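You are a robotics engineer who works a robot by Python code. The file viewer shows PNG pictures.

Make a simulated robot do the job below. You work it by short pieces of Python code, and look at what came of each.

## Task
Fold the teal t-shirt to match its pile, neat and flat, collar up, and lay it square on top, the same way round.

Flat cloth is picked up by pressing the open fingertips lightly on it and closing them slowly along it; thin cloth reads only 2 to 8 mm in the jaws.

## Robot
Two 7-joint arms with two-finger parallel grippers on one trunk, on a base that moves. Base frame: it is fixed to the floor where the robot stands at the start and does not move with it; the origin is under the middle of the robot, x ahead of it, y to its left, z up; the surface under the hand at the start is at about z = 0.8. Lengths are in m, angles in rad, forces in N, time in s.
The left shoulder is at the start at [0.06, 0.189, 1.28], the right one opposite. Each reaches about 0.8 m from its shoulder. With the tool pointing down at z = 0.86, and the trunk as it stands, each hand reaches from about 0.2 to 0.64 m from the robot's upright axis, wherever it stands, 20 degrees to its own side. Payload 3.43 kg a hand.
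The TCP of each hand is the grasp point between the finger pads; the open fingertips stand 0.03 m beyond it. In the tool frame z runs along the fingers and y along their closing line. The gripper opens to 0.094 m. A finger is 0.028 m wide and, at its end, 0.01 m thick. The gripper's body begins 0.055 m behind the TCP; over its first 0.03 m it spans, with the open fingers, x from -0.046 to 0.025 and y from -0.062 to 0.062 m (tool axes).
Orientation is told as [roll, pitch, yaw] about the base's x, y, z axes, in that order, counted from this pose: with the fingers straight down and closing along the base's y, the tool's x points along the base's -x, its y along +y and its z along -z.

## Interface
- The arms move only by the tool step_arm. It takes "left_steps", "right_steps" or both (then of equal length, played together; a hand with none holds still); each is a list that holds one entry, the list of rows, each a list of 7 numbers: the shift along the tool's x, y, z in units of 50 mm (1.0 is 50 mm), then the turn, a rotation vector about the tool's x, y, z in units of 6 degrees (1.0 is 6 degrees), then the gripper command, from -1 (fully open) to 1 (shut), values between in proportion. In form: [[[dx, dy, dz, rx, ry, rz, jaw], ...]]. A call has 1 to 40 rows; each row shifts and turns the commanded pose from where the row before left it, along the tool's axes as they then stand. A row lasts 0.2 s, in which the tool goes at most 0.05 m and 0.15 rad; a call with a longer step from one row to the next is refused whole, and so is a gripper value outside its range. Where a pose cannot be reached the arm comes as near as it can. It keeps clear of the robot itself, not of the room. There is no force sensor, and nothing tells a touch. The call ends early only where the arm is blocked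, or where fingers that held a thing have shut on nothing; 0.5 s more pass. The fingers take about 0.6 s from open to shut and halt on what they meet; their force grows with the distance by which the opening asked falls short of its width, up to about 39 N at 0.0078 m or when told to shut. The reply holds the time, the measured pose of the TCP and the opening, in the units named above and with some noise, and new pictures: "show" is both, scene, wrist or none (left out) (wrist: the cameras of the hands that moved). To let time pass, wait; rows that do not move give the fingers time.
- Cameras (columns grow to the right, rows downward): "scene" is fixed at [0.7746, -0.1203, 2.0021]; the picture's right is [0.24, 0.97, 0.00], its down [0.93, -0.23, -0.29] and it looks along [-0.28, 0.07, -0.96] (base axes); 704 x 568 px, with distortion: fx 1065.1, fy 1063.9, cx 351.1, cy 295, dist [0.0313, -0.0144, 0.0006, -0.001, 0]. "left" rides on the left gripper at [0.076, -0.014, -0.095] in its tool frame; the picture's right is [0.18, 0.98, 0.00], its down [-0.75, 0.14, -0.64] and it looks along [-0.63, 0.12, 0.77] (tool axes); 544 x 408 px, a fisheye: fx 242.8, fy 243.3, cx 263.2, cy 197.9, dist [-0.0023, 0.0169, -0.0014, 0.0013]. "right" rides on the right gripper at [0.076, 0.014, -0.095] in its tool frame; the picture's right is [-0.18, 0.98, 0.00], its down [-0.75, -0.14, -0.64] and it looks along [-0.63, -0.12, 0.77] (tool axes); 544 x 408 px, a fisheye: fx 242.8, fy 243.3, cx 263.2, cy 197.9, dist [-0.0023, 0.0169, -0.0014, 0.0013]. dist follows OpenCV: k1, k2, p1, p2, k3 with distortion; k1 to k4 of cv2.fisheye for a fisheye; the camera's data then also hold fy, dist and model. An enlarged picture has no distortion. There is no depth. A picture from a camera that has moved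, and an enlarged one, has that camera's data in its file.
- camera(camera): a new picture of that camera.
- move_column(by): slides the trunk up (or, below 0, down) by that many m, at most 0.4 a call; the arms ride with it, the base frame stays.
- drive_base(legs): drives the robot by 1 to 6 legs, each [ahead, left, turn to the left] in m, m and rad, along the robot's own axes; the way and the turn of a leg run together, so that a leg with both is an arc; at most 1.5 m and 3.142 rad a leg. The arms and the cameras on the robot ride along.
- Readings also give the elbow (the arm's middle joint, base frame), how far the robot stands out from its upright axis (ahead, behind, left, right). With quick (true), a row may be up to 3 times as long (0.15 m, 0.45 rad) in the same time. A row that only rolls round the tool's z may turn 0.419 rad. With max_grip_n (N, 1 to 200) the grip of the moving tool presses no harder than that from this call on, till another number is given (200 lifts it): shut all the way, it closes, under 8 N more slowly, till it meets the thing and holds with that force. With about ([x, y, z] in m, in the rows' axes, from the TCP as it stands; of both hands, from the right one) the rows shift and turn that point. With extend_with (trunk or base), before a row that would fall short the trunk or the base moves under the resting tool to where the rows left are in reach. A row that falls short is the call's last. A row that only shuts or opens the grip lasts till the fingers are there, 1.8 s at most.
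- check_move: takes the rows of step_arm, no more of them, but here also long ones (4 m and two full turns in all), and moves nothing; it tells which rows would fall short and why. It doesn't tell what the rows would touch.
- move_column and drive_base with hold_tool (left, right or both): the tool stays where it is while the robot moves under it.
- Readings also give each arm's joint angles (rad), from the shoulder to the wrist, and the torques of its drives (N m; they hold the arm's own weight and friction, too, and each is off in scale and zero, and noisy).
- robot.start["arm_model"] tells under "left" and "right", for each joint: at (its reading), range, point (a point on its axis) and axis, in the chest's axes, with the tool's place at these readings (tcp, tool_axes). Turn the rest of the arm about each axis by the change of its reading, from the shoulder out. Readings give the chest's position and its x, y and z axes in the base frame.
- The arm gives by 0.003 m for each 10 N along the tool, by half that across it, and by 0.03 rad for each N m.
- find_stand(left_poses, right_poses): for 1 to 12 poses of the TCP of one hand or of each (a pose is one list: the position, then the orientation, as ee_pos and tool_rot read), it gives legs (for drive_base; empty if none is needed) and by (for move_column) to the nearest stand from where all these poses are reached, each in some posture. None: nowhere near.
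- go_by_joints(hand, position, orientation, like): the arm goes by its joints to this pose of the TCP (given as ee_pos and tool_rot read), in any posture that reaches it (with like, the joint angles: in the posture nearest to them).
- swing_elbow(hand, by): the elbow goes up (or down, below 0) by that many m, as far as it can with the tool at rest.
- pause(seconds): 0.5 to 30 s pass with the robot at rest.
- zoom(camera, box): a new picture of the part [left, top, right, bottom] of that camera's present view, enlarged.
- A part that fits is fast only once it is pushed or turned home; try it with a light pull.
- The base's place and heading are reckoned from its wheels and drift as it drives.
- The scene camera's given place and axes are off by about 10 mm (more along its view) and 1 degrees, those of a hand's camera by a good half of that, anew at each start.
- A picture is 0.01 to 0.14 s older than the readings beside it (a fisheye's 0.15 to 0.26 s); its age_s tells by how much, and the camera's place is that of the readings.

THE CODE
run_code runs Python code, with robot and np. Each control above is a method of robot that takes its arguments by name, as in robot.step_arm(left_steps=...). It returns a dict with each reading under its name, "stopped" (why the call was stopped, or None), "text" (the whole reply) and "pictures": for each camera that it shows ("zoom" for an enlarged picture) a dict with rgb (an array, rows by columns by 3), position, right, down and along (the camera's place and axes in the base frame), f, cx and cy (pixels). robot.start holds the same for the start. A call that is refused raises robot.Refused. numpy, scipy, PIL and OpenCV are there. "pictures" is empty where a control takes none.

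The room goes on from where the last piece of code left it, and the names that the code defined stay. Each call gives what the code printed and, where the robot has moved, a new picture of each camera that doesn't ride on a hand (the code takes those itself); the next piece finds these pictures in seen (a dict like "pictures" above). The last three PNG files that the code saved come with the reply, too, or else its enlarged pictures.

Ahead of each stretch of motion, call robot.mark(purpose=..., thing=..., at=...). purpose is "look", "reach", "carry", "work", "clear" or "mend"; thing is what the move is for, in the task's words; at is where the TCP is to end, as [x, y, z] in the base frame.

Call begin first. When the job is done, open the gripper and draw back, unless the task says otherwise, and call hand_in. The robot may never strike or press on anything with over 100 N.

Request:
begin()

```text
The code runs in /workdir/runs/start0.
time_s: 0.0
left_ee_pos: [0.538, 0.2234, 1.0557]
left_tool_rot: [0.004, 0.0, -0.009]
left_opening: 0.094
left_joint angles: [0.072, 0.888, 0.068, 1.468, -0.005, 0.714, -0.075]
left_joint torques: [0.0, -16.47, -8.49, -4.08, -0.15, -0.09, -0.01]
left_elbow: [0.332, 0.2079, 1.443]
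right_ee_pos: [0.3447, -0.2337, 1.0974]
right_tool_rot: [0.0, -0.004, -0.005]
right_opening: 0.094
right_joint angles: [0.157, 0.246, 0.361, 2.176, 0.0, 0.354, -0.154]
right_joint torques: [-0.4, -7.97, -6.82, -2.74, 0.06, -0.15, 0.01]
right_elbow: [0.216, -0.2142, 1.5449]
trunk travel left (down, up): [-0.852, 0.138]
robot x, y, heading: [-0.0029, 0.0005, 0.001]
stands out: [0.58, 0.23, 0.29, 0.29]
chest position: [0.0027, -0.0001, 1.2793]
chest axes: [[1.0, 0.0, -0.0019], [0.0, 1.0, 0.0], [0.0019, 0.0, 1.0]]
at 0 s; pictures: scene
```

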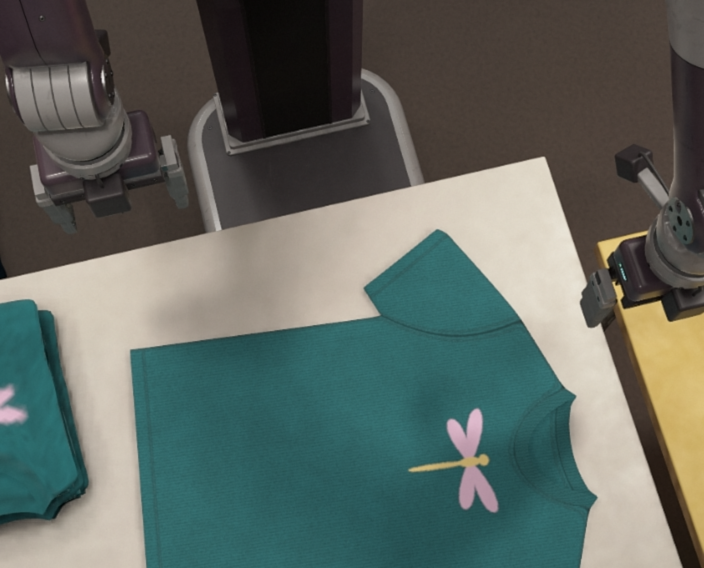

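```python
from PIL import Image
print(robot.start.keys())
print(robot.start['text'])
P={}
for c in ['scene','left','right']:
    r=robot.camera(camera=c)
    p=r['pictures'][c]
    P[c]=p
    print(c,{k:v for k,v in p.items() if k!='rgb'})
    im=Image.fromarray(p['rgb']); im=im.resize((im.width*2,im.height*2),Image.LANCZOS); im.save(c+'.png')
print(robot.start['arm_model'])
```

```text
dict_keys(['stopped', 'text', 'time_s', 'left_ee_pos', 'left_tool_rot', 'left_opening', 'left_joint angles', 'left_joint torques', 'left_elbow', 'right_ee_pos', 'right_tool_rot', 'right_opening', 'right_joint angles', 'right_joint torques', 'right_elbow', 'trunk travel left (down, up)', 'robot x, y, heading', 'stands out', 'chest position', 'chest axes', 'pictures', 'arm_model'])
time_s: 0.0
left_ee_pos: [0.538, 0.2234, 1.0557]
left_tool_rot: [0.004, 0.0, -0.009]
left_opening: 0.094
left_joint angles: [0.072, 0.888, 0.068, 1.468, -0.005, 0.714, -0.075]
left_joint torques: [0.0, -16.47, -8.49, -4.08, -0.15, -0.09, -0.01]
left_elbow: [0.332, 0.2079, 1.443]
right_ee_pos: [0.3447, -0.2337, 1.0974]
right_tool_rot: [0.0, -0.004, -0.005]
right_opening: 0.094
right_joint angles: [0.157, 0.246, 0.361, 2.176, 0.0, 0.354, -0.154]
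right_joint torques: [-0.4, -7.97, -6.82, -2.74, 0.06, -0.15, 0.01]
right_elbow: [0.216, -0.2142, 1.5449]
trunk travel left (down, up): [-0.852, 0.138]
robot x, y, heading: [-0.0029, 0.0005, 0.001]
stands out: [0.58, 0.23, 0.29, 0.29]
chest position: [0.0027, -0.0001, 1.2793]
chest axes: [[1.0, 0.0, -0.0019], [0.0, 1.0, 0.0], [0.0019, 0.0, 1.0]]
scene {'position': array([ 0.7746, -0.1203,  2.0021]), 'right': array([0.2385, 0.9711, 0.    ]), 'down': array([ 0.9294, -0.2283, -0.2899]), 'along': array([-0.2815,  0.0692, -0.9571]), 'f': 1065.1, 'cx': 351.1, 'cy': 295.0, 'fy': 1063.9, 'dist': array([ 0.0313, -0.0144,  0.0006, -0.001 ,  0.    ]), 'model': 'radial', 'age_s': 0.12}
left {'position': array([0.4617, 0.2092, 1.1505]), 'right': array([-0.175 ,  0.9845,  0.0019]), 'down': array([0.7546, 0.1328, 0.6426]), 'along': array([ 0.6324,  0.1139, -0.7662]), 'f': 242.8, 'cx': 263.2, 'cy': 197.9, 'fy': 243.3, 'dist': array([-0.0023,  0.0169, -0.0014,  0.0013]), 'model': 'fisheye', 'age_s': 0.234}
right {'position': array([ 0.268 , -0.2185,  1.1918]), 'right': array([ 0.1904,  0.9817, -0.0013]), 'down': array([ 0.7509, -0.1447,  0.6443]), 'along': array([ 0.6324, -0.1237, -0.7648]), 'f': 242.8, 'cx': 263.2, 'cy': 197.9, 'fy': 243.3, 'dist': array([-0.0023,  0.0169, -0.0014,  0.0013]), 'model': 'fisheye', 'age_s': 0.219}
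{'left': {'at': [0.07103, 0.8882, 0.06807, 1.46869, -0.00489, 0.71401, -0.0754], 'range': [[-2.25147, 2.25147], [-0.31416, 2.70526], [-0.45379, 1.65806], [0.03491, 2.56563], [-2.86234, 2.86234], [-2.00713, 0.95993], [-3.00197, 3.00197]], 'point': [[0.0578, 0.1888, -0.0995], [0.0576, 0.1888, 0.0005], [0.1803, 0.1976, 0.1009], [0.3295, 0.2082, 0.1644], [0.4124, 0.2141, 0.122], [0.5331, 0.2227, -0.0164], [0.5334, 0.2229, -0.0864]], 'axis': [[-0.0019, 0.0, 1.0], [-0.071, 0.9975, -0.0001], [-0.071, 0.9975, -0.0001], [-0.071, 0.9975, -0.0001], [-0.6566, -0.0466, 0.7528], [-0.0674, 0.9977, 0.003], [-0.0043, -0.0033, 1.0]], 'slides': [False, False, False, False, False, False, False], 'tcp': [0.534, 0.2234, -0.2214], 'tool_axes': [[-1.0, 0.0079, -0.0043], [0.0079, 1.0, 0.0034], [0.0043, 0.0033, -1.0]]}, 'right': {'at': [0.1576, 0.24627, 0.36076, 2.17573, 0.00035, 0.35395, -0.15307], 'range': [[-2.25147, 2.25147], [-0.31416, 2.70526], [-0.45379, 1.65806], [0.03491, 2.56563], [-2.86234, 2.86234], [-2.00713, 0.95993], [-3.00197, 3.00197]], 'point': [[0.0578, -0.1888, -0.0995], [0.0576, -0.1888, 0.0005], [0.0955, -0.1949, 0.1546], [0.2129, -0.2136, 0.2654], [0.2751, -0.2234, 0.1967], [0.3392, -0.2336, 0.0246], [0.3397, -0.2336, -0.0454]], 'axis': [[0.0019, 0.0, -1.0], [0.157, 0.9876, 0.0003], [0.157, 0.9876, 0.0003], [0.157, 0.9876, 0.0003], [0.3487, -0.0551, -0.9356], [0.1574, 0.9875, 0.0004], [0.0067, -0.0006, -1.0]], 'slides': [False, False, False, False, False, False, False], 'tcp': [0.3406, -0.2337, -0.1804], 'tool_axes': [[-1.0, 0.005, -0.0067], [0.005, 1.0, -0.0006], [0.0067, -0.0006, -1.0]]}}
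at 0 s; pictures: scene.png, left.png, right.png
```

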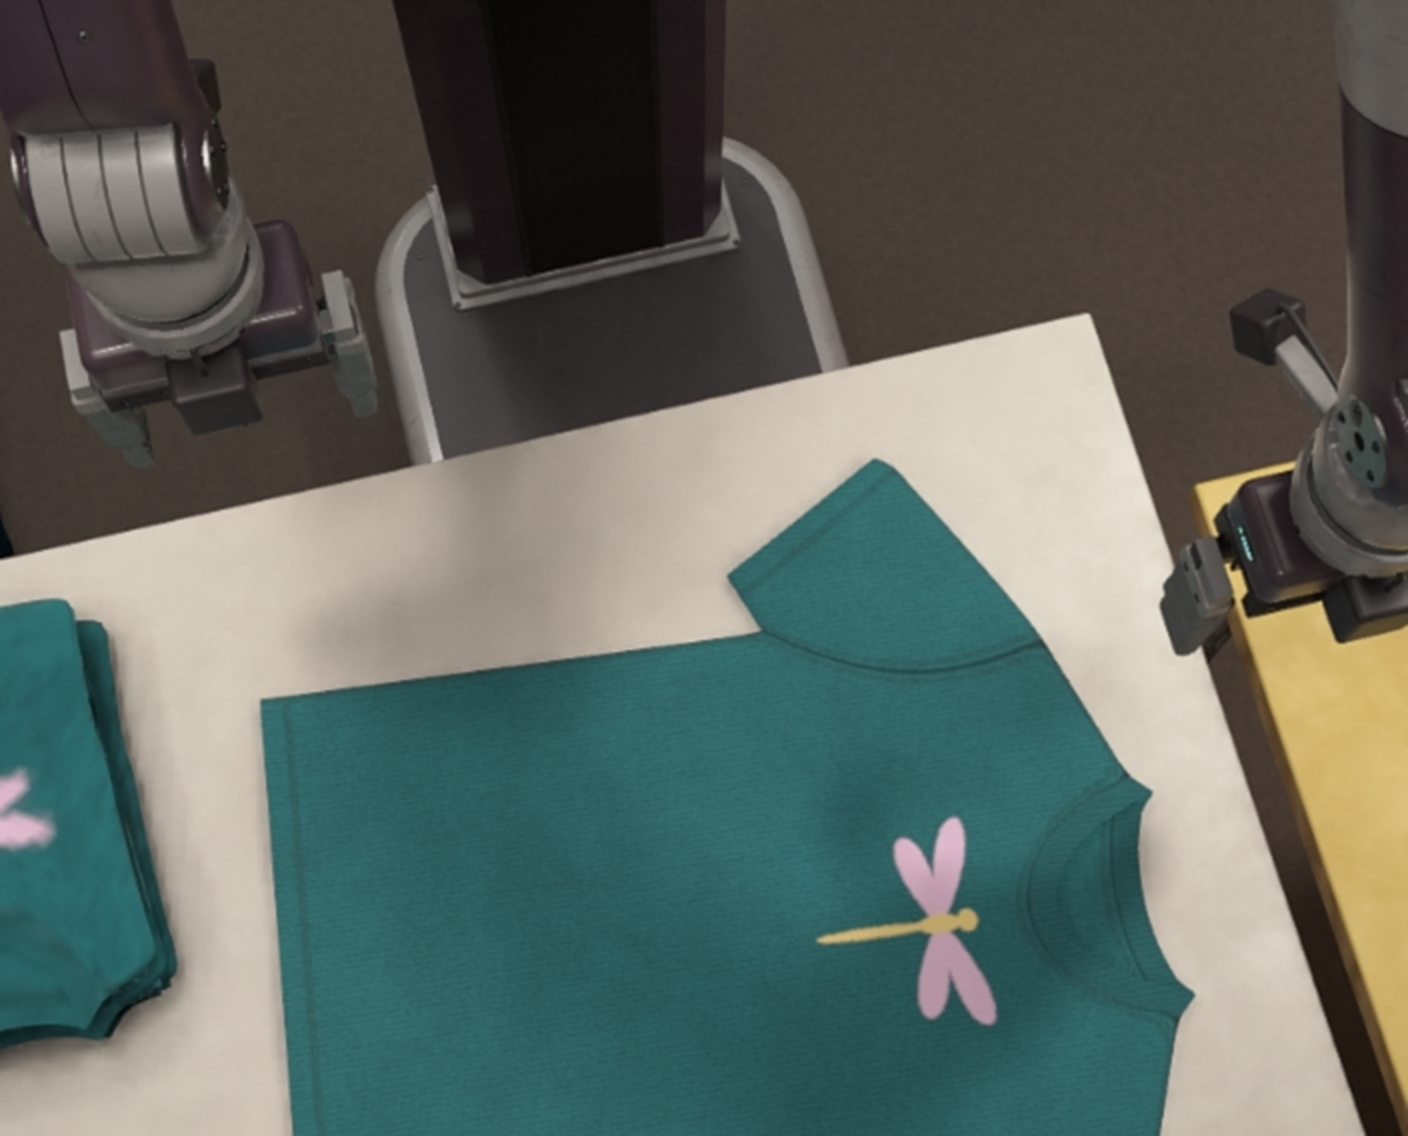

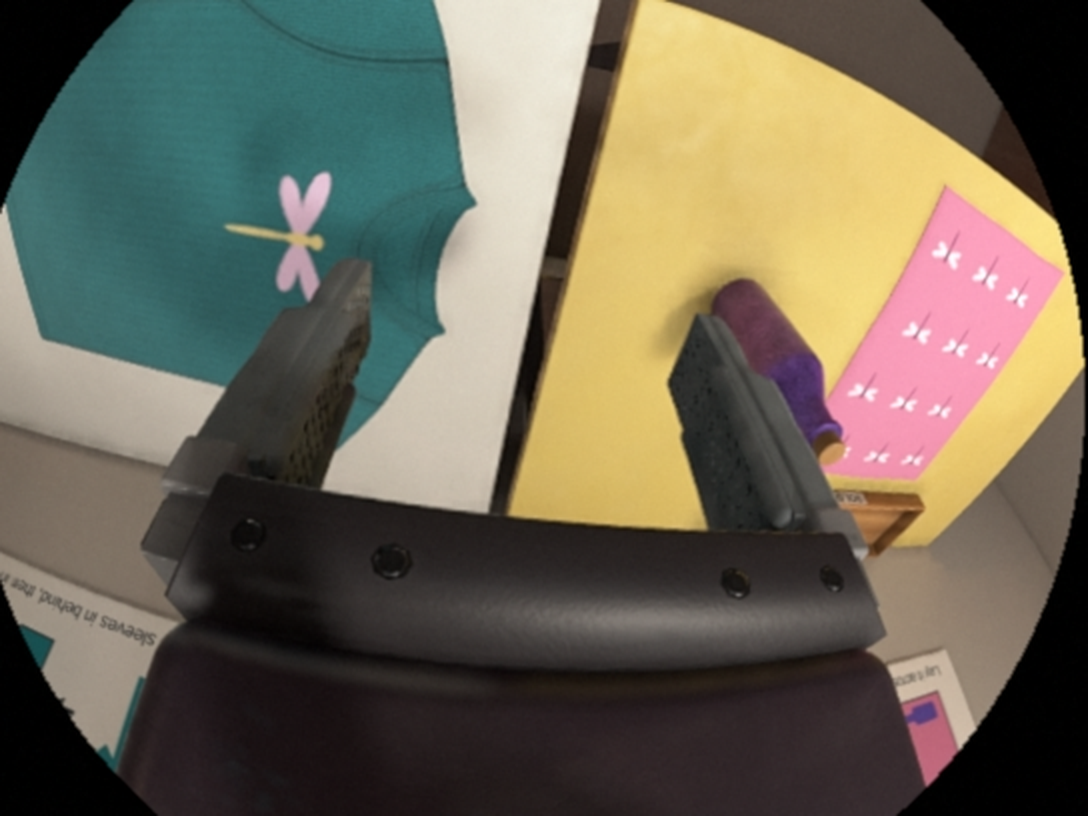

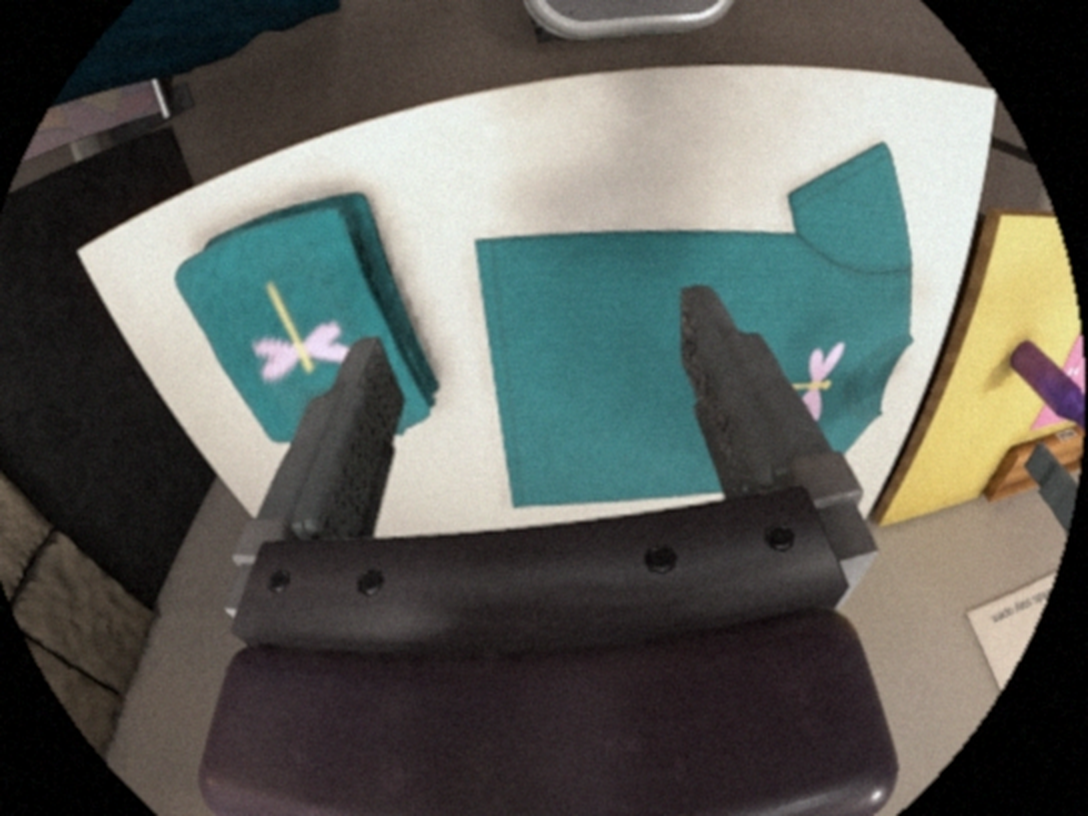

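```python
import cv2
from scipy.spatial.transform import Rotation as Rot
def proj(p,X):
    X=np.asarray(X,float); sh=X.shape[:-1]
    d=X.reshape(-1,3)-p['position']
    x=d@p['right']; y=d@p['down']; z=d@p['along']
    k=p.get('dist'); fy=p.get('fy',p['f'])
    if p.get('model')=='fisheye':
        r=np.hypot(x,y); th=np.arctan2(r,z)
        td=th*(1+k[0]*th**2+k[1]*th**4+k[2]*th**6+k[3]*th**8)
        u=p['cx']+p['f']*td*x/np.maximum(r,1e-9); v=p['cy']+fy*td*y/np.maximum(r,1e-9)
    else:
        a=x/z;b=y/z
        if k is not None and len(k)==5:
            r2=a*a+b*b; g=1+k[0]*r2+k[1]*r2**2+k[4]*r2**3
            a,b=a*g+2*k[2]*a*b+k[3]*(r2+2*a*a), b*g+k[2]*(r2+2*b*b)+2*k[3]*a*b
        u=p['cx']+p['f']*a; v=p['cy']+fy*b
    return np.stack([u,v],-1).reshape(sh+(2,))
def ray(p,uv):
    K=np.array([[p['f'],0,p['cx']],[0,p.get('fy',p['f']),p['cy']],[0,0,1.]])
    pt=np.array(uv,float).reshape(1,1,2)
    if p.get('model')=='fisheye':
        a=(uv[0]-p['cx'])/p['f']; b=(uv[1]-p['cy'])/p['fy']; td=np.hypot(a,b); k=p['dist']; th=td
        for i in range(30): th=td/(1+k[0]*th**2+k[1]*th**4+k[2]*th**6+k[3]*th**8)
        v=np.array([np.sin(th)*a/td,np.sin(th)*b/td,np.cos(th)])
    else:
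        q=cv2.undistortPoints(pt,K,np.array(p['dist']) if p.get('dist') is not None else None)[0,0]; v=np.array([q[0],q[1],1])
    d=v[0]*p['right']+v[1]*p['down']+v[2]*p['along']
    return d/np.linalg.norm(d)
def hit(p,uv,z=0.8):
    d=ray(p,uv); return p['position']+d*(z-p['position'][2])/d[2]
def ortho(p,z=0.8,xr=(0.2,1.1),yr=(-0.8,0.4),s=1000,grid=True):
    # picture: right = +y, down = +x
    xs=np.arange(xr[0],xr[1],1/s); ys=np.arange(yr[0],yr[1],1/s)
    Y,X=np.meshgrid(ys,xs)
    uv=proj(p,np.stack([X,Y,np.full_like(X,z)],-1)).astype(np.float32)
    o=cv2.remap(p['rgb'],uv[...,0],uv[...,1],cv2.INTER_CUBIC)
    if grid:
        o2=o.copy()
        for x in np.arange(np.ceil(xr[0]*10-1e-6)/10,xr[1],0.1):
            r=int(round((x-xr[0])*s)); cv2.line(o2,(0,r),(o.shape[1],r),(255,0,0),1); cv2.putText(o,f'{x:.1f}',(2,r+14),0,0.5,(255,0,0),1);cv2.putText(o2,f'{x:.1f}',(2,r+14),0,0.5,(255,0,0),1)
        for y in np.arange(np.ceil(yr[0]*10-1e-6)/10,yr[1],0.1):
            c=int(round((y-yr[0])*s)); cv2.line(o2,(c,0),(c,o.shape[0]),(255,0,0),1); cv2.putText(o,f'{y:.1f}',(c+2,30),0,0.5,(255,0,0),1);cv2.putText(o2,f'{y:.1f}',(c+2,30),0,0.5,(255,0,0),1)
        o=cv2.addWeighted(o,0.6,o2,0.4,0)
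    return o
def save(a,n): Image.fromarray(a).save(n)
for c in P: save(ortho(P[c]),'o_'+c+'.png')
P0=dict(P)
```

```text
at 0 s; pictures: o_scene.png, o_left.png, o_right.png
```

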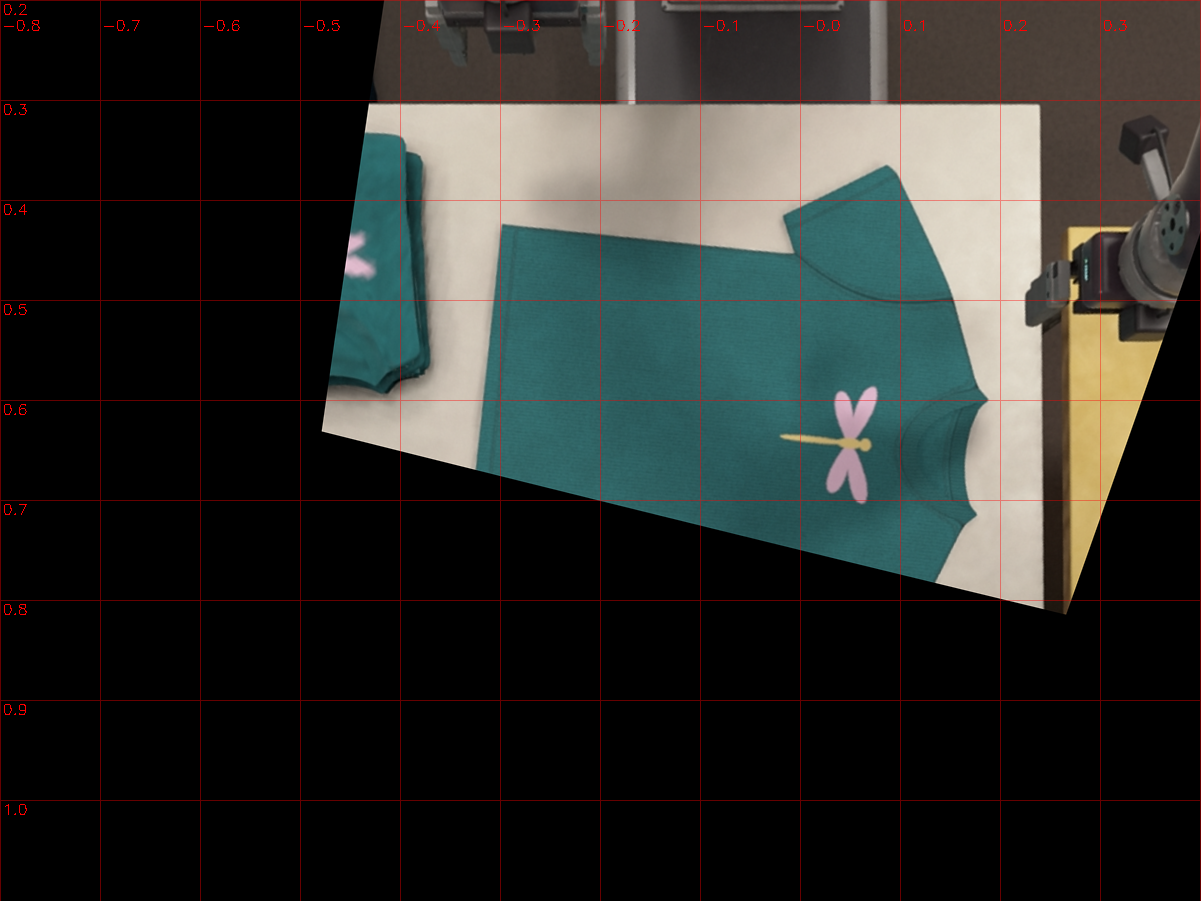

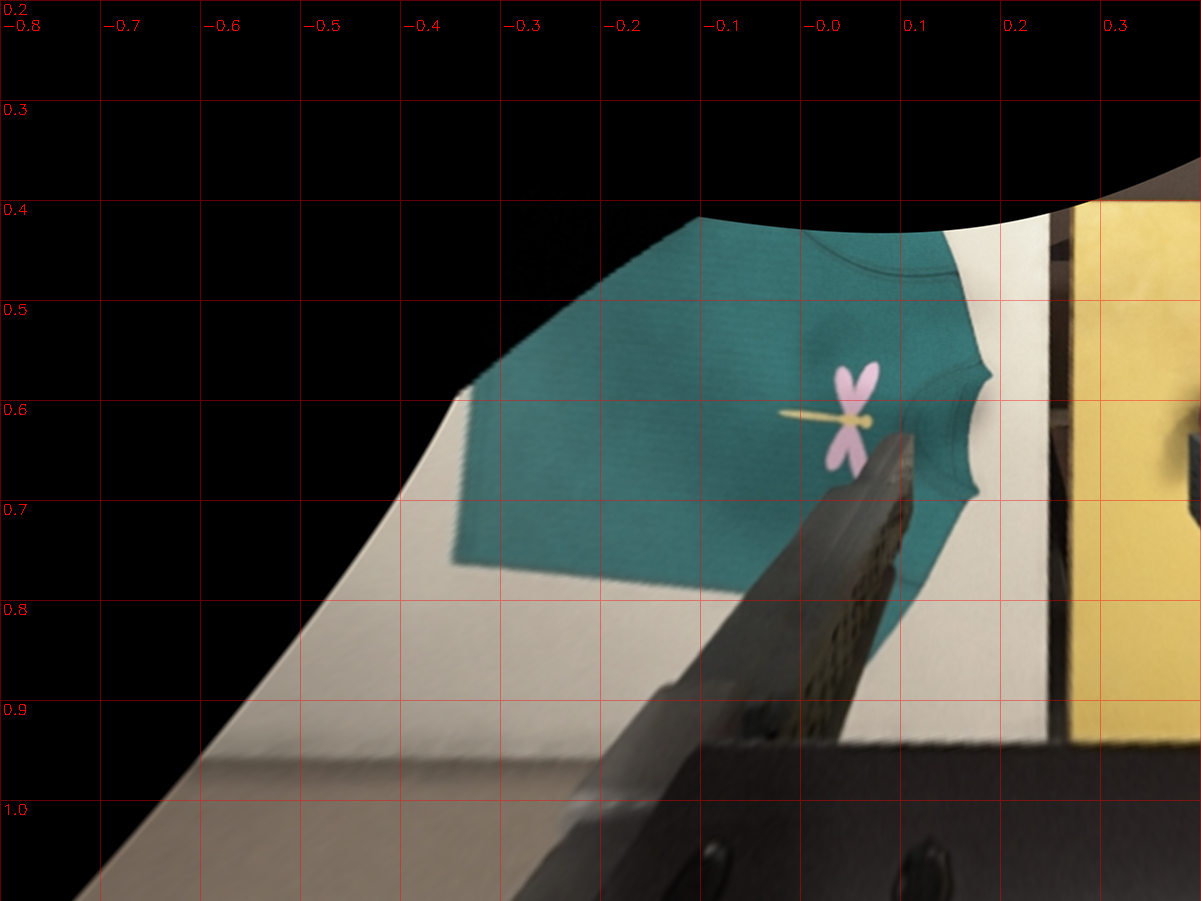

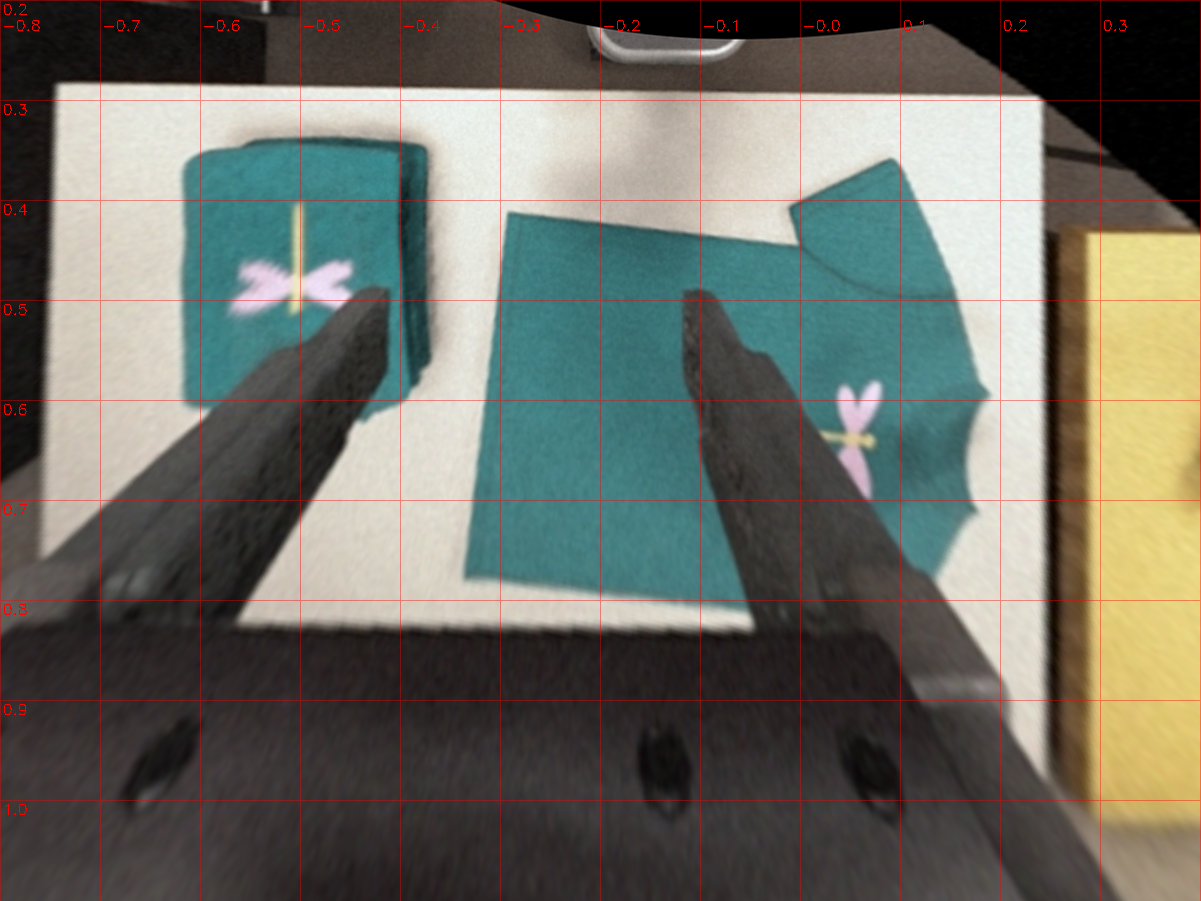

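```python
def wall(p,x=0.99,yr=(-0.8,0.6),zr=(0.75,1.6),s=800):
    ys=np.arange(yr[1],yr[0],-1/s); zs=np.arange(zr[1],zr[0],-1/s)
    Y,Z=np.meshgrid(ys,zs)
    uv=proj(p,np.stack([np.full_like(Y,x),Y,Z],-1)).astype(np.float32)
    return cv2.remap(p['rgb'],uv[...,0],uv[...,1],cv2.INTER_CUBIC)
save(wall(P['left']),'wl.png'); save(wall(P['right']),'wr.png')
r=robot.zoom(camera='scene',box=[0,280,200,540]); save(r['pictures']['zoom']['rgb'],'z.png')
```

```text
at 0 s; pictures: wl.png, wr.png, z.png
```

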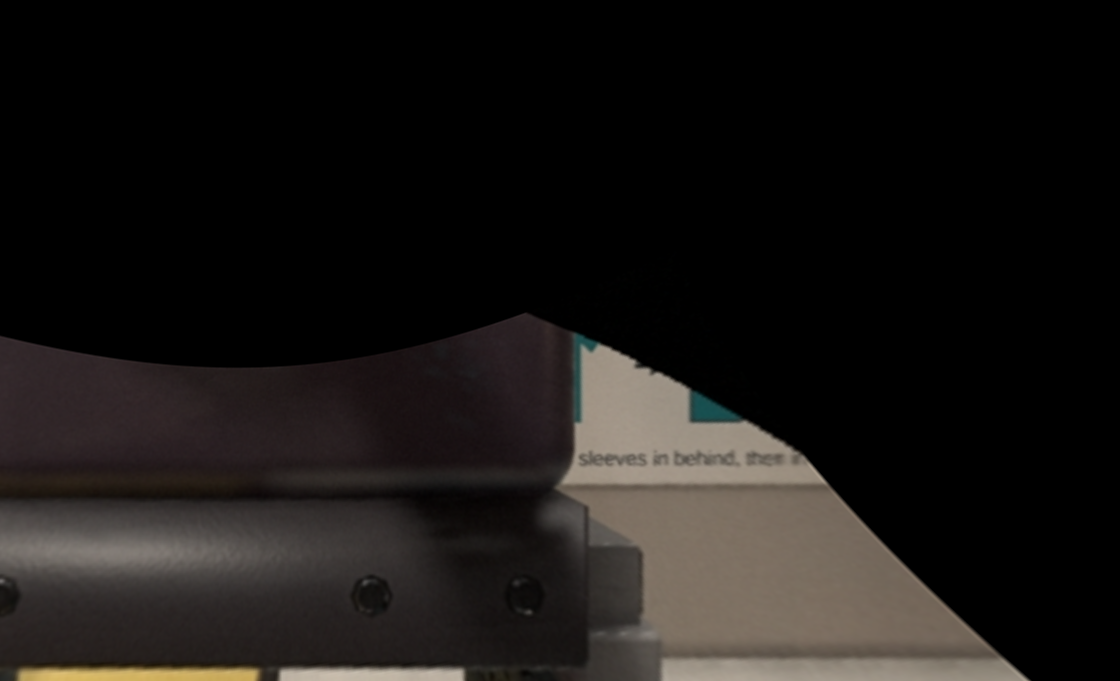

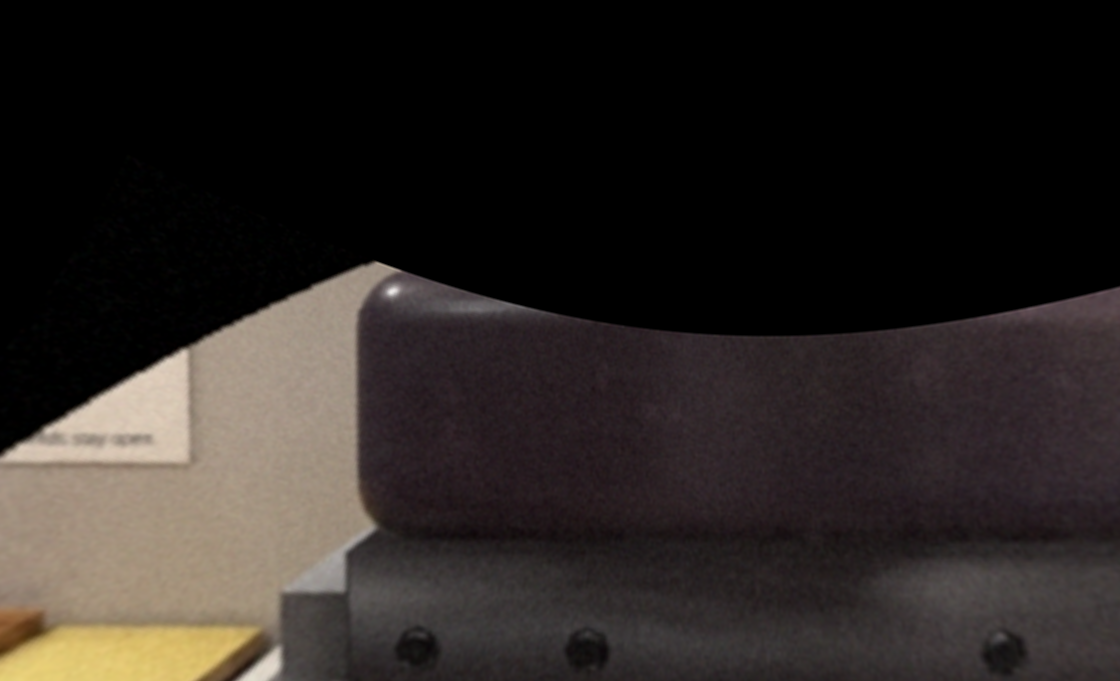

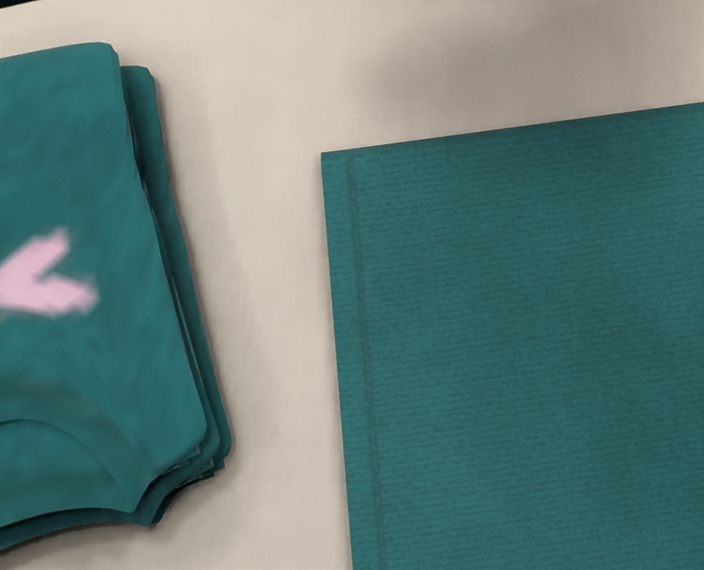

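```python
import time
def avg(c,n=6):
    ps=[robot.camera(camera=c)['pictures'][c] for i in range(n)]
    p=dict(ps[0]); p['rgb']=np.mean([q['rgb'].astype(float) for q in ps],0).round().astype(np.uint8)
    for k in ['position','right','down','along']: p[k]=np.mean([q[k] for q in ps],0)
    return p
t=time.time()
for c in ['scene','left','right']: P0[c]=avg(c)
print(time.time()-t)
def crop(p,box,s=4,step=20):
    a=p['rgb'][box[1]:box[3],box[0]:box[2]]
    o=cv2.resize(a,None,fx=s,fy=s,interpolation=cv2.INTER_CUBIC)
    for u in range(-(-box[0]//step)*step,box[2],step):
        c=int((u-box[0]+.5)*s); cv2.line(o,(c,0),(c,8),(255,0,0),1); cv2.putText(o,str(u),(c-10,20),0,0.4,(255,0,0),1)
    for v in range(-(-box[1]//step)*step,box[3],step):
        c=int((v-box[1]+.5)*s); cv2.line(o,(0,c),(8,c),(255,0,0),1); cv2.putText(o,str(v),(10,c+4),0,0.4,(255,0,0),1)
    return o
save(crop(P0['right'],[20,60,300,280],4),'a.png')
save(crop(P0['right'],[230,20,520,280],4),'b.png')
save(crop(P0['left'],[0,0,320,260],4),'c.png')
```

```text
7.9626030921936035
at 0 s; pictures: a.png, b.png, c.png
```

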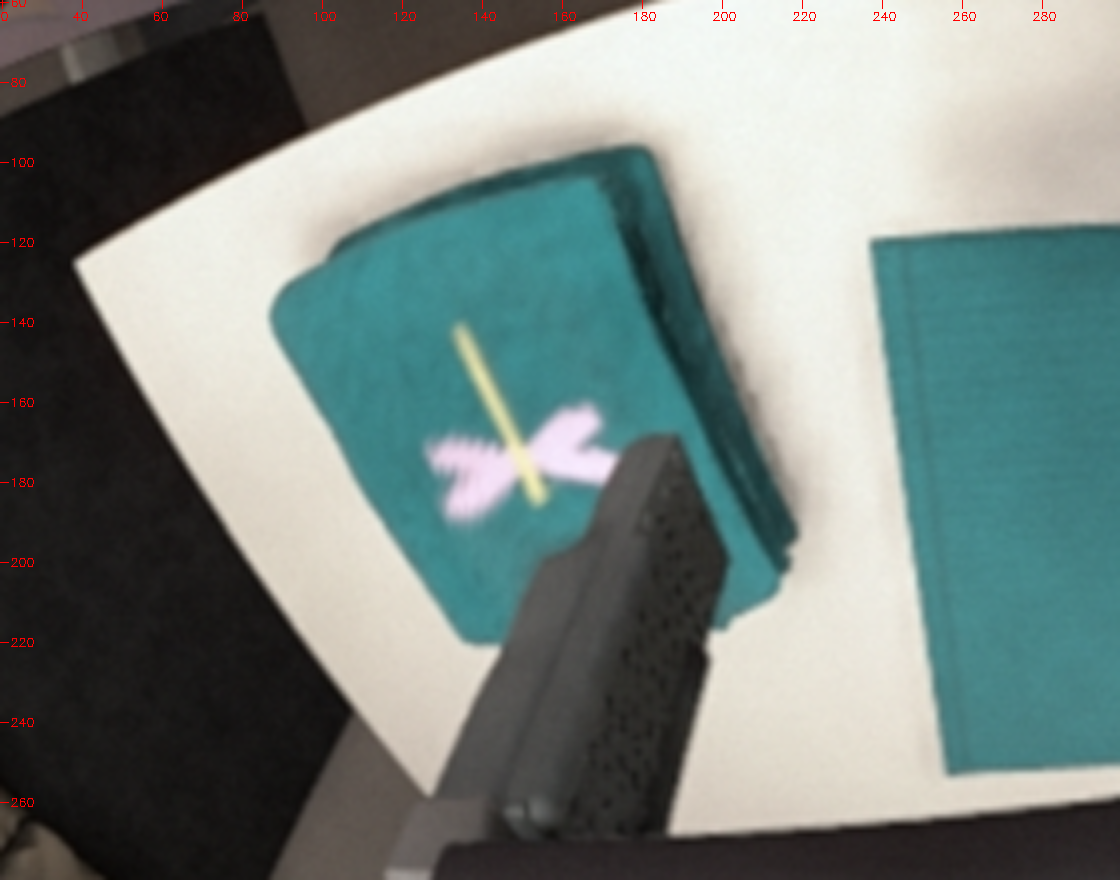

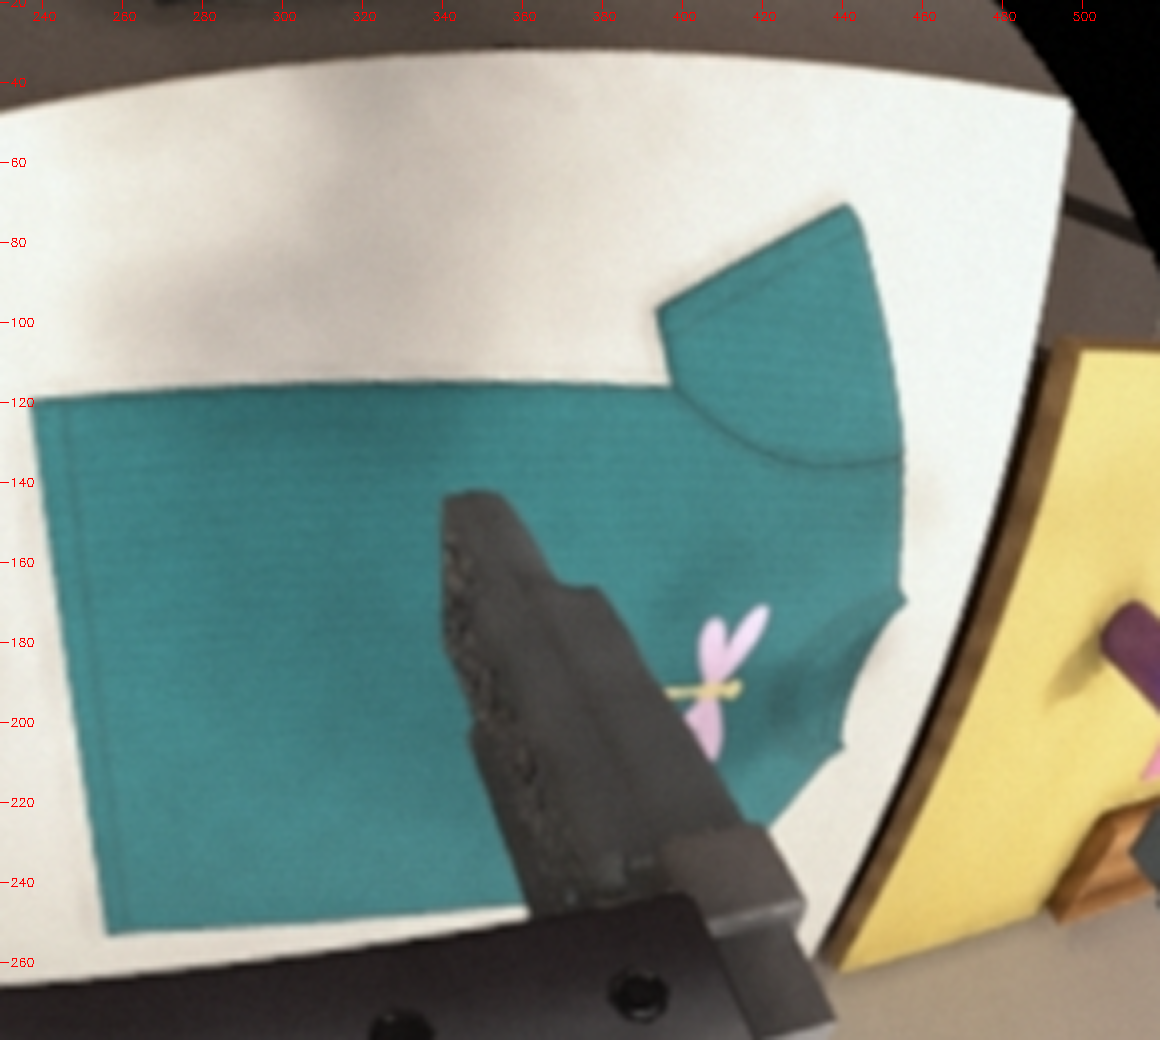

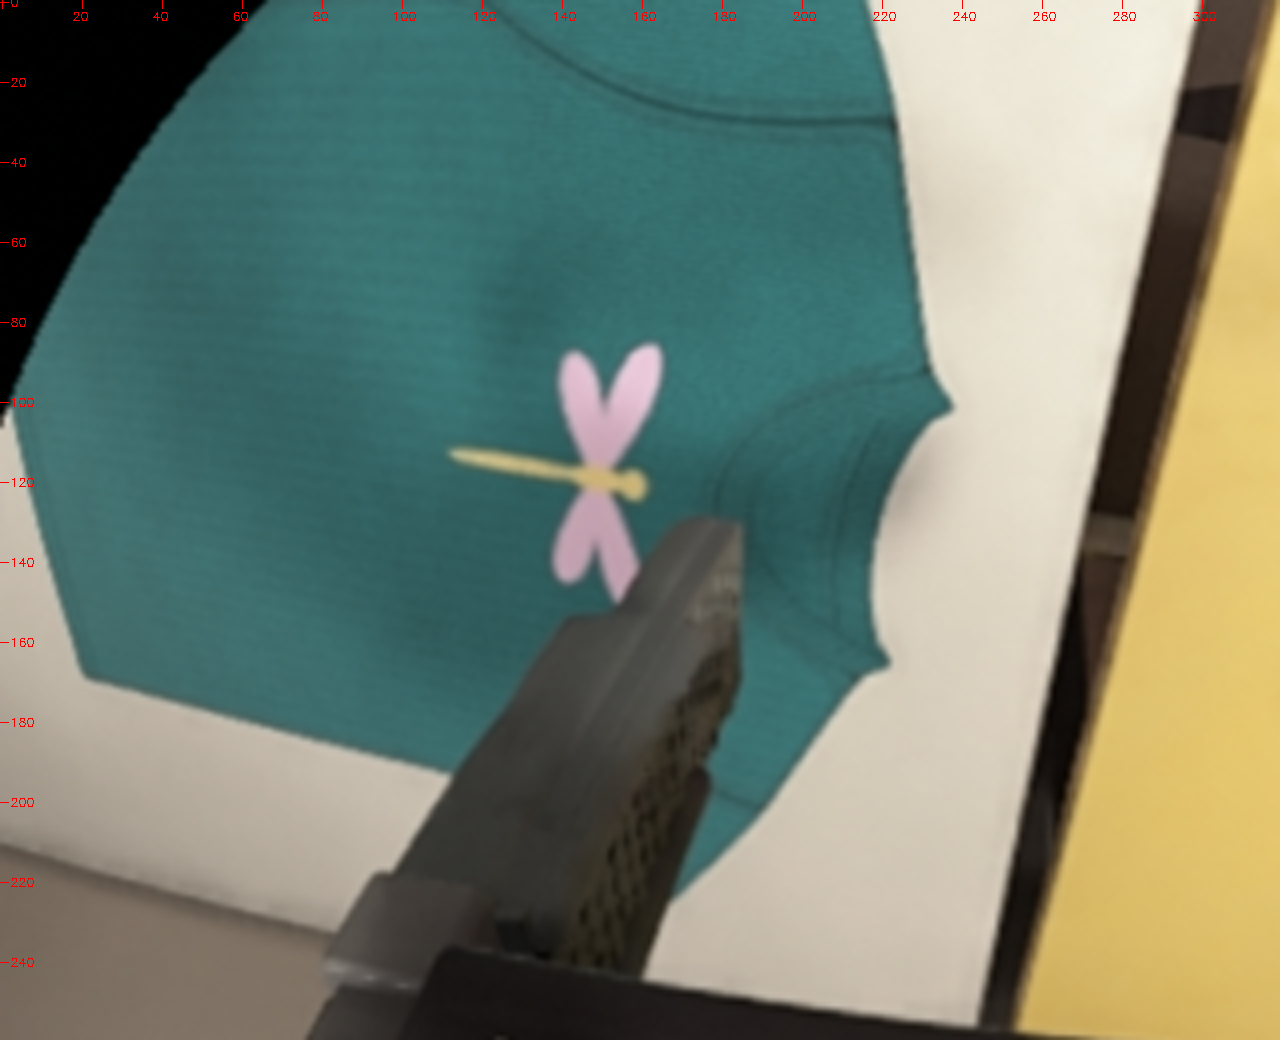

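```python
r=robot.zoom(camera='scene',box=[490,370,630,530]); save(r['pictures']['zoom']['rgb'],'z.png')
save(crop(P0['scene'],[340,130,640,560],3),'a.png')
save(crop(P0['scene'],[0,280,200,540],4),'b.png')
```

```text
at 0 s; pictures: z.png, a.png, b.png
```

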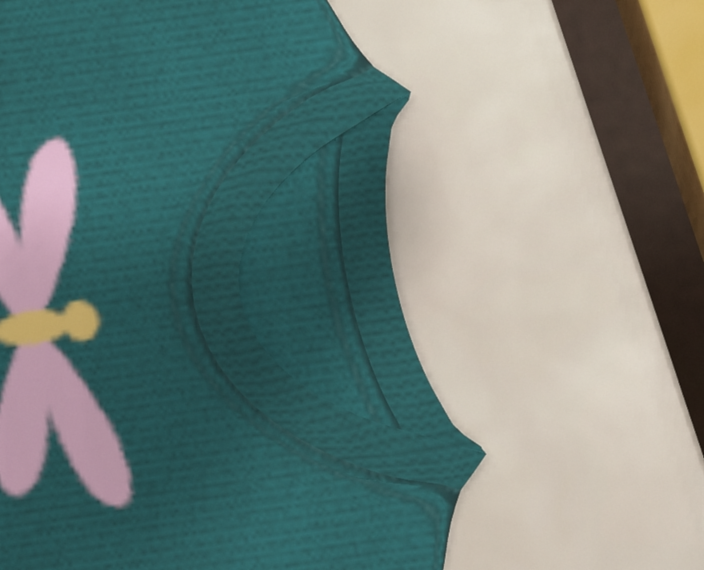

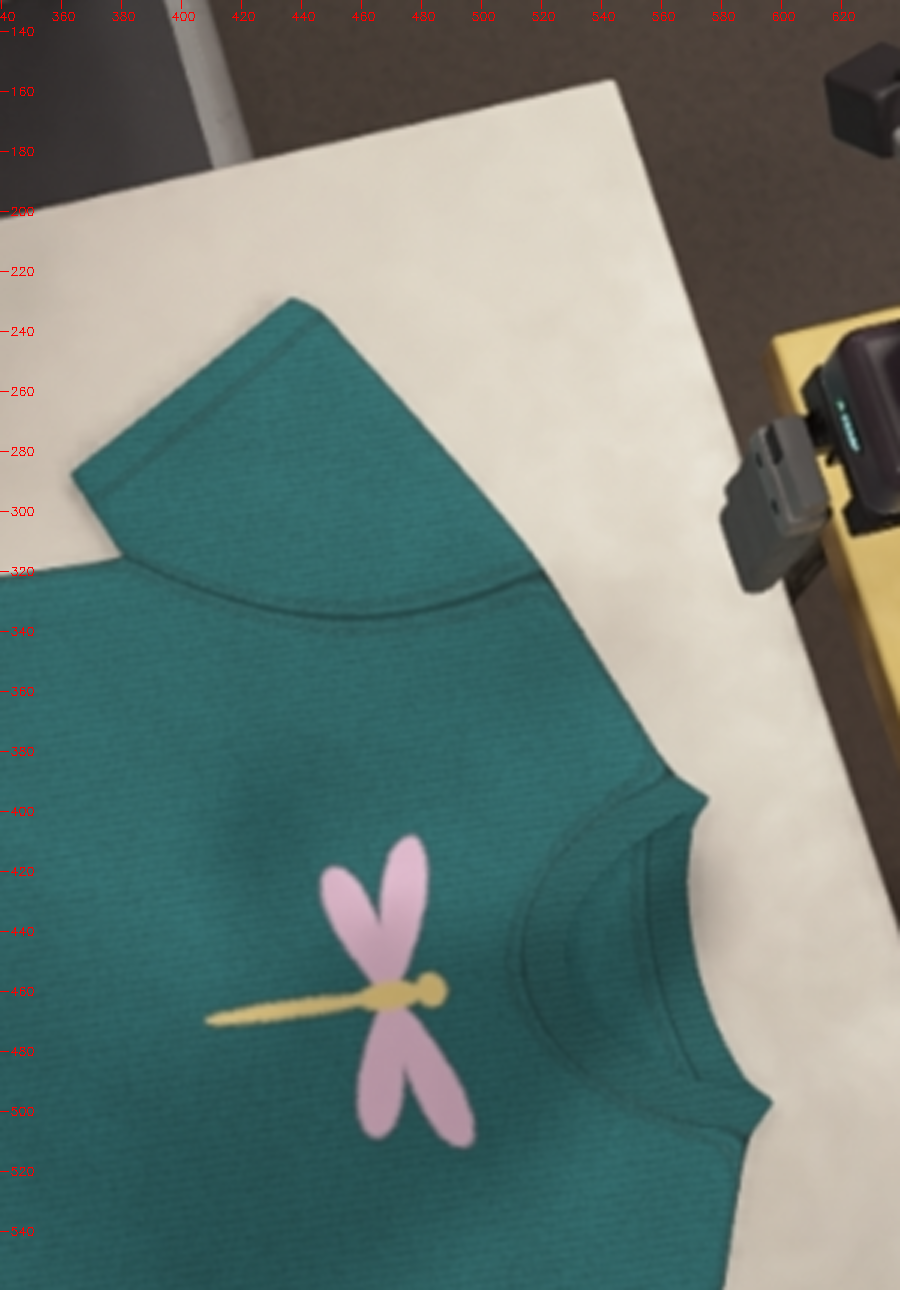

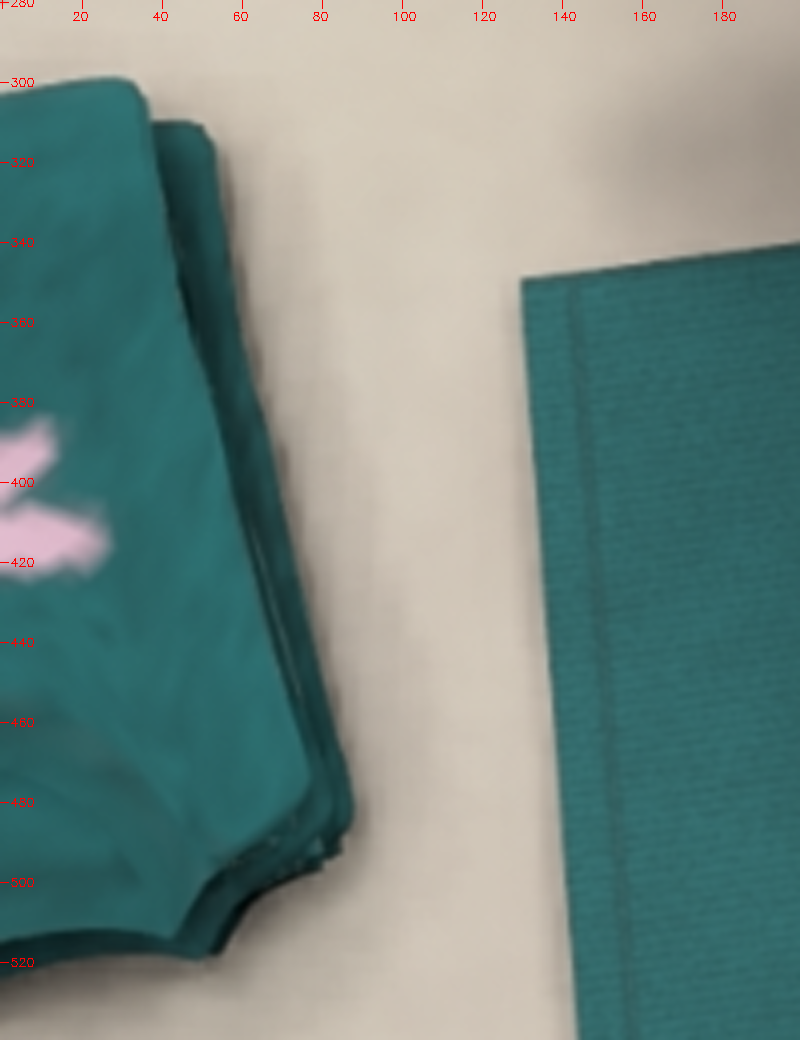

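```python
from scipy.optimize import least_squares
obs=[]  # (cam, picture, name, uv)
def add(cam,p,d):
    for n,uv in d.items(): obs.append((cam,p,n,np.array(uv,float)))
add('scene',P0['scene'],dict(tc=(544.2,155.8),st=(436.8,228.5),sl=(363.2,287.8),ap=(380.5,314.8),sh=(521.2,320.8),cn=(576.2,395.5),cf=(597.2,497.2),head=(483.2,459.5),tail=(407.8,469.5),hn=(129.8,349.3),Pc=(42.8,514),Ps=(76.5,478.3),Pf=(33.3,300),Pw=(13.3,385.8)))
add('right',P0['right'],dict(tc=(497.8,44.5),st=(441.3,70.3),sl=(393.3,97.3),ap=(397.3,116),sh=(455.3,133.8),cn=(456.5,169.8),cf=(440.8,206.3),head=(413.3,191.8),hn=(237.3,119.5),hf=(256.3,253.5),Pc=(201.3,216.8),Ps=(214.5,207),Pf=(168.8,104.5),Pw=(168.3,161.3)))
add('left',P0['left'],dict(sh=(223.3,29.5),cn=(238.3,101.5),cf=(222.5,165.3),head=(157.8,120.8),tail=(111.5,113),hf=(20.5,168.8)))
def corr(p,c):
    q=dict(p); A=np.stack([p['right'],p['down'],p['along']],1)
    q['position']=p['position']+A@c[:3]; B=A@Rot.from_rotvec(c[3:6]).as_matrix()
    q['right'],q['down'],q['along']=B.T
    return q
cams=['scene','left','right']
def BA():
    names=sorted({o[2] for o in obs})
    x0=[0]*18+[0.8]
    for n in names:
        o=[o for o in obs if o[2]==n][0]; x0+=list(hit(o[1],o[3],0.84 if n[0]=='P' else 0.8))
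    def f(x):
        r=[]
        for i,c in enumerate(cams):
            s=[.007,.007,.012,.011,.011,.011] if c=='scene' else [.004]*3+[.007]*3
            r+=list(x[6*i:6*i+6]/s)
        r.append((x[18]-0.8)/0.01)
        X={n:x[19+3*i:22+3*i] for i,n in enumerate(names)}
        for n in names:
            if n[0]!='P': r.append((X[n][2]-x[18]-(0 if n[0]=='t' and n!='tail' else 0.003))/0.0015)
        for c,p,n,uv in obs:
            i=cams.index(c); r+=list((proj(corr(p,x[6*i:6*i+6]),X[n])-uv)/(1.5 if n[0]=='P' else 0.7))
        return np.array(r)
    s=least_squares(f,np.array(x0,float),x_scale=0.01); x=s.x
    cov=np.linalg.inv(s.jac.T@s.jac)
    C={c:x[6*i:6*i+6] for i,c in enumerate(cams)}; X={n:x[19+3*i:22+3*i] for i,n in enumerate(names)}
    print('cost',s.cost,'zt',x[18],'+-',cov[18,18]**.5)
    for c in C: print(c,C[c].round(4))
    for i,n in enumerate(names): print(n,X[n].round(4),np.sqrt(np.diag(cov)[19+3*i:22+3*i]).round(4))
    return C,X,x[18]
np.set_printoptions(suppress=True,precision=4,linewidth=150)
C,X,zt=BA()
zp=np.mean([X[n][2] for n in X if n[0]=='P'])
save(ortho(corr(P0['right'],C['right']),z=zp,xr=(0.28,0.68),yr=(-0.68,-0.28),s=2000),'a.png')
save(ortho(corr(P0['scene'],C['scene']),z=zp,xr=(0.28,0.68),yr=(-0.68,-0.28),s=2000),'b.png')
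```

```text
cost 9.693382521752616 zt 0.8023276221448821 +- 0.004680602379759091
scene [ 0.0003 -0.0039  0.0071  0.0136  0.0021  0.0037]
left [-0.0024  0.0025  0.0071 -0.0055  0.0043  0.0012]
right [-0.0003 -0.0017 -0.0064  0.0083  0.0071 -0.0048]
Pc [ 0.5721 -0.404   0.8477] [0.0043 0.0051 0.006 ]
Pf [ 0.3364 -0.376   0.8534] [0.0038 0.005  0.0067]
Ps [ 0.545  -0.3625  0.8553] [0.0041 0.0047 0.0058]
Pw [ 0.4296 -0.4116  0.8575] [0.0039 0.0051 0.006 ]
ap [0.4339 0.0016 0.8053] [0.0033 0.0032 0.0048]
cf [0.6953 0.1813 0.8049] [0.0045 0.0038 0.0048]
cn [0.5806 0.1938 0.805 ] [0.0038 0.0038 0.0049]
head [0.6252 0.0708 0.8061] [0.004  0.0034 0.0048]
hf [ 0.7629 -0.3289  0.8057] [0.0059 0.0052 0.0049]
hn [ 0.4036 -0.2888  0.8048] [0.0035 0.0041 0.0048]
sh [0.4805 0.159  0.805 ] [0.0034 0.0036 0.0048]
sl [ 0.3969 -0.0097  0.8054] [0.0033 0.0032 0.0048]
st [0.3459 0.094  0.8054] [0.0034 0.0035 0.0048]
tail [ 0.6159 -0.0141  0.8062] [0.0039 0.0033 0.0048]
tc [0.2841 0.248  0.8019] [0.0037 0.0043 0.0049]
at 0 s; pictures: a.png, b.png
```

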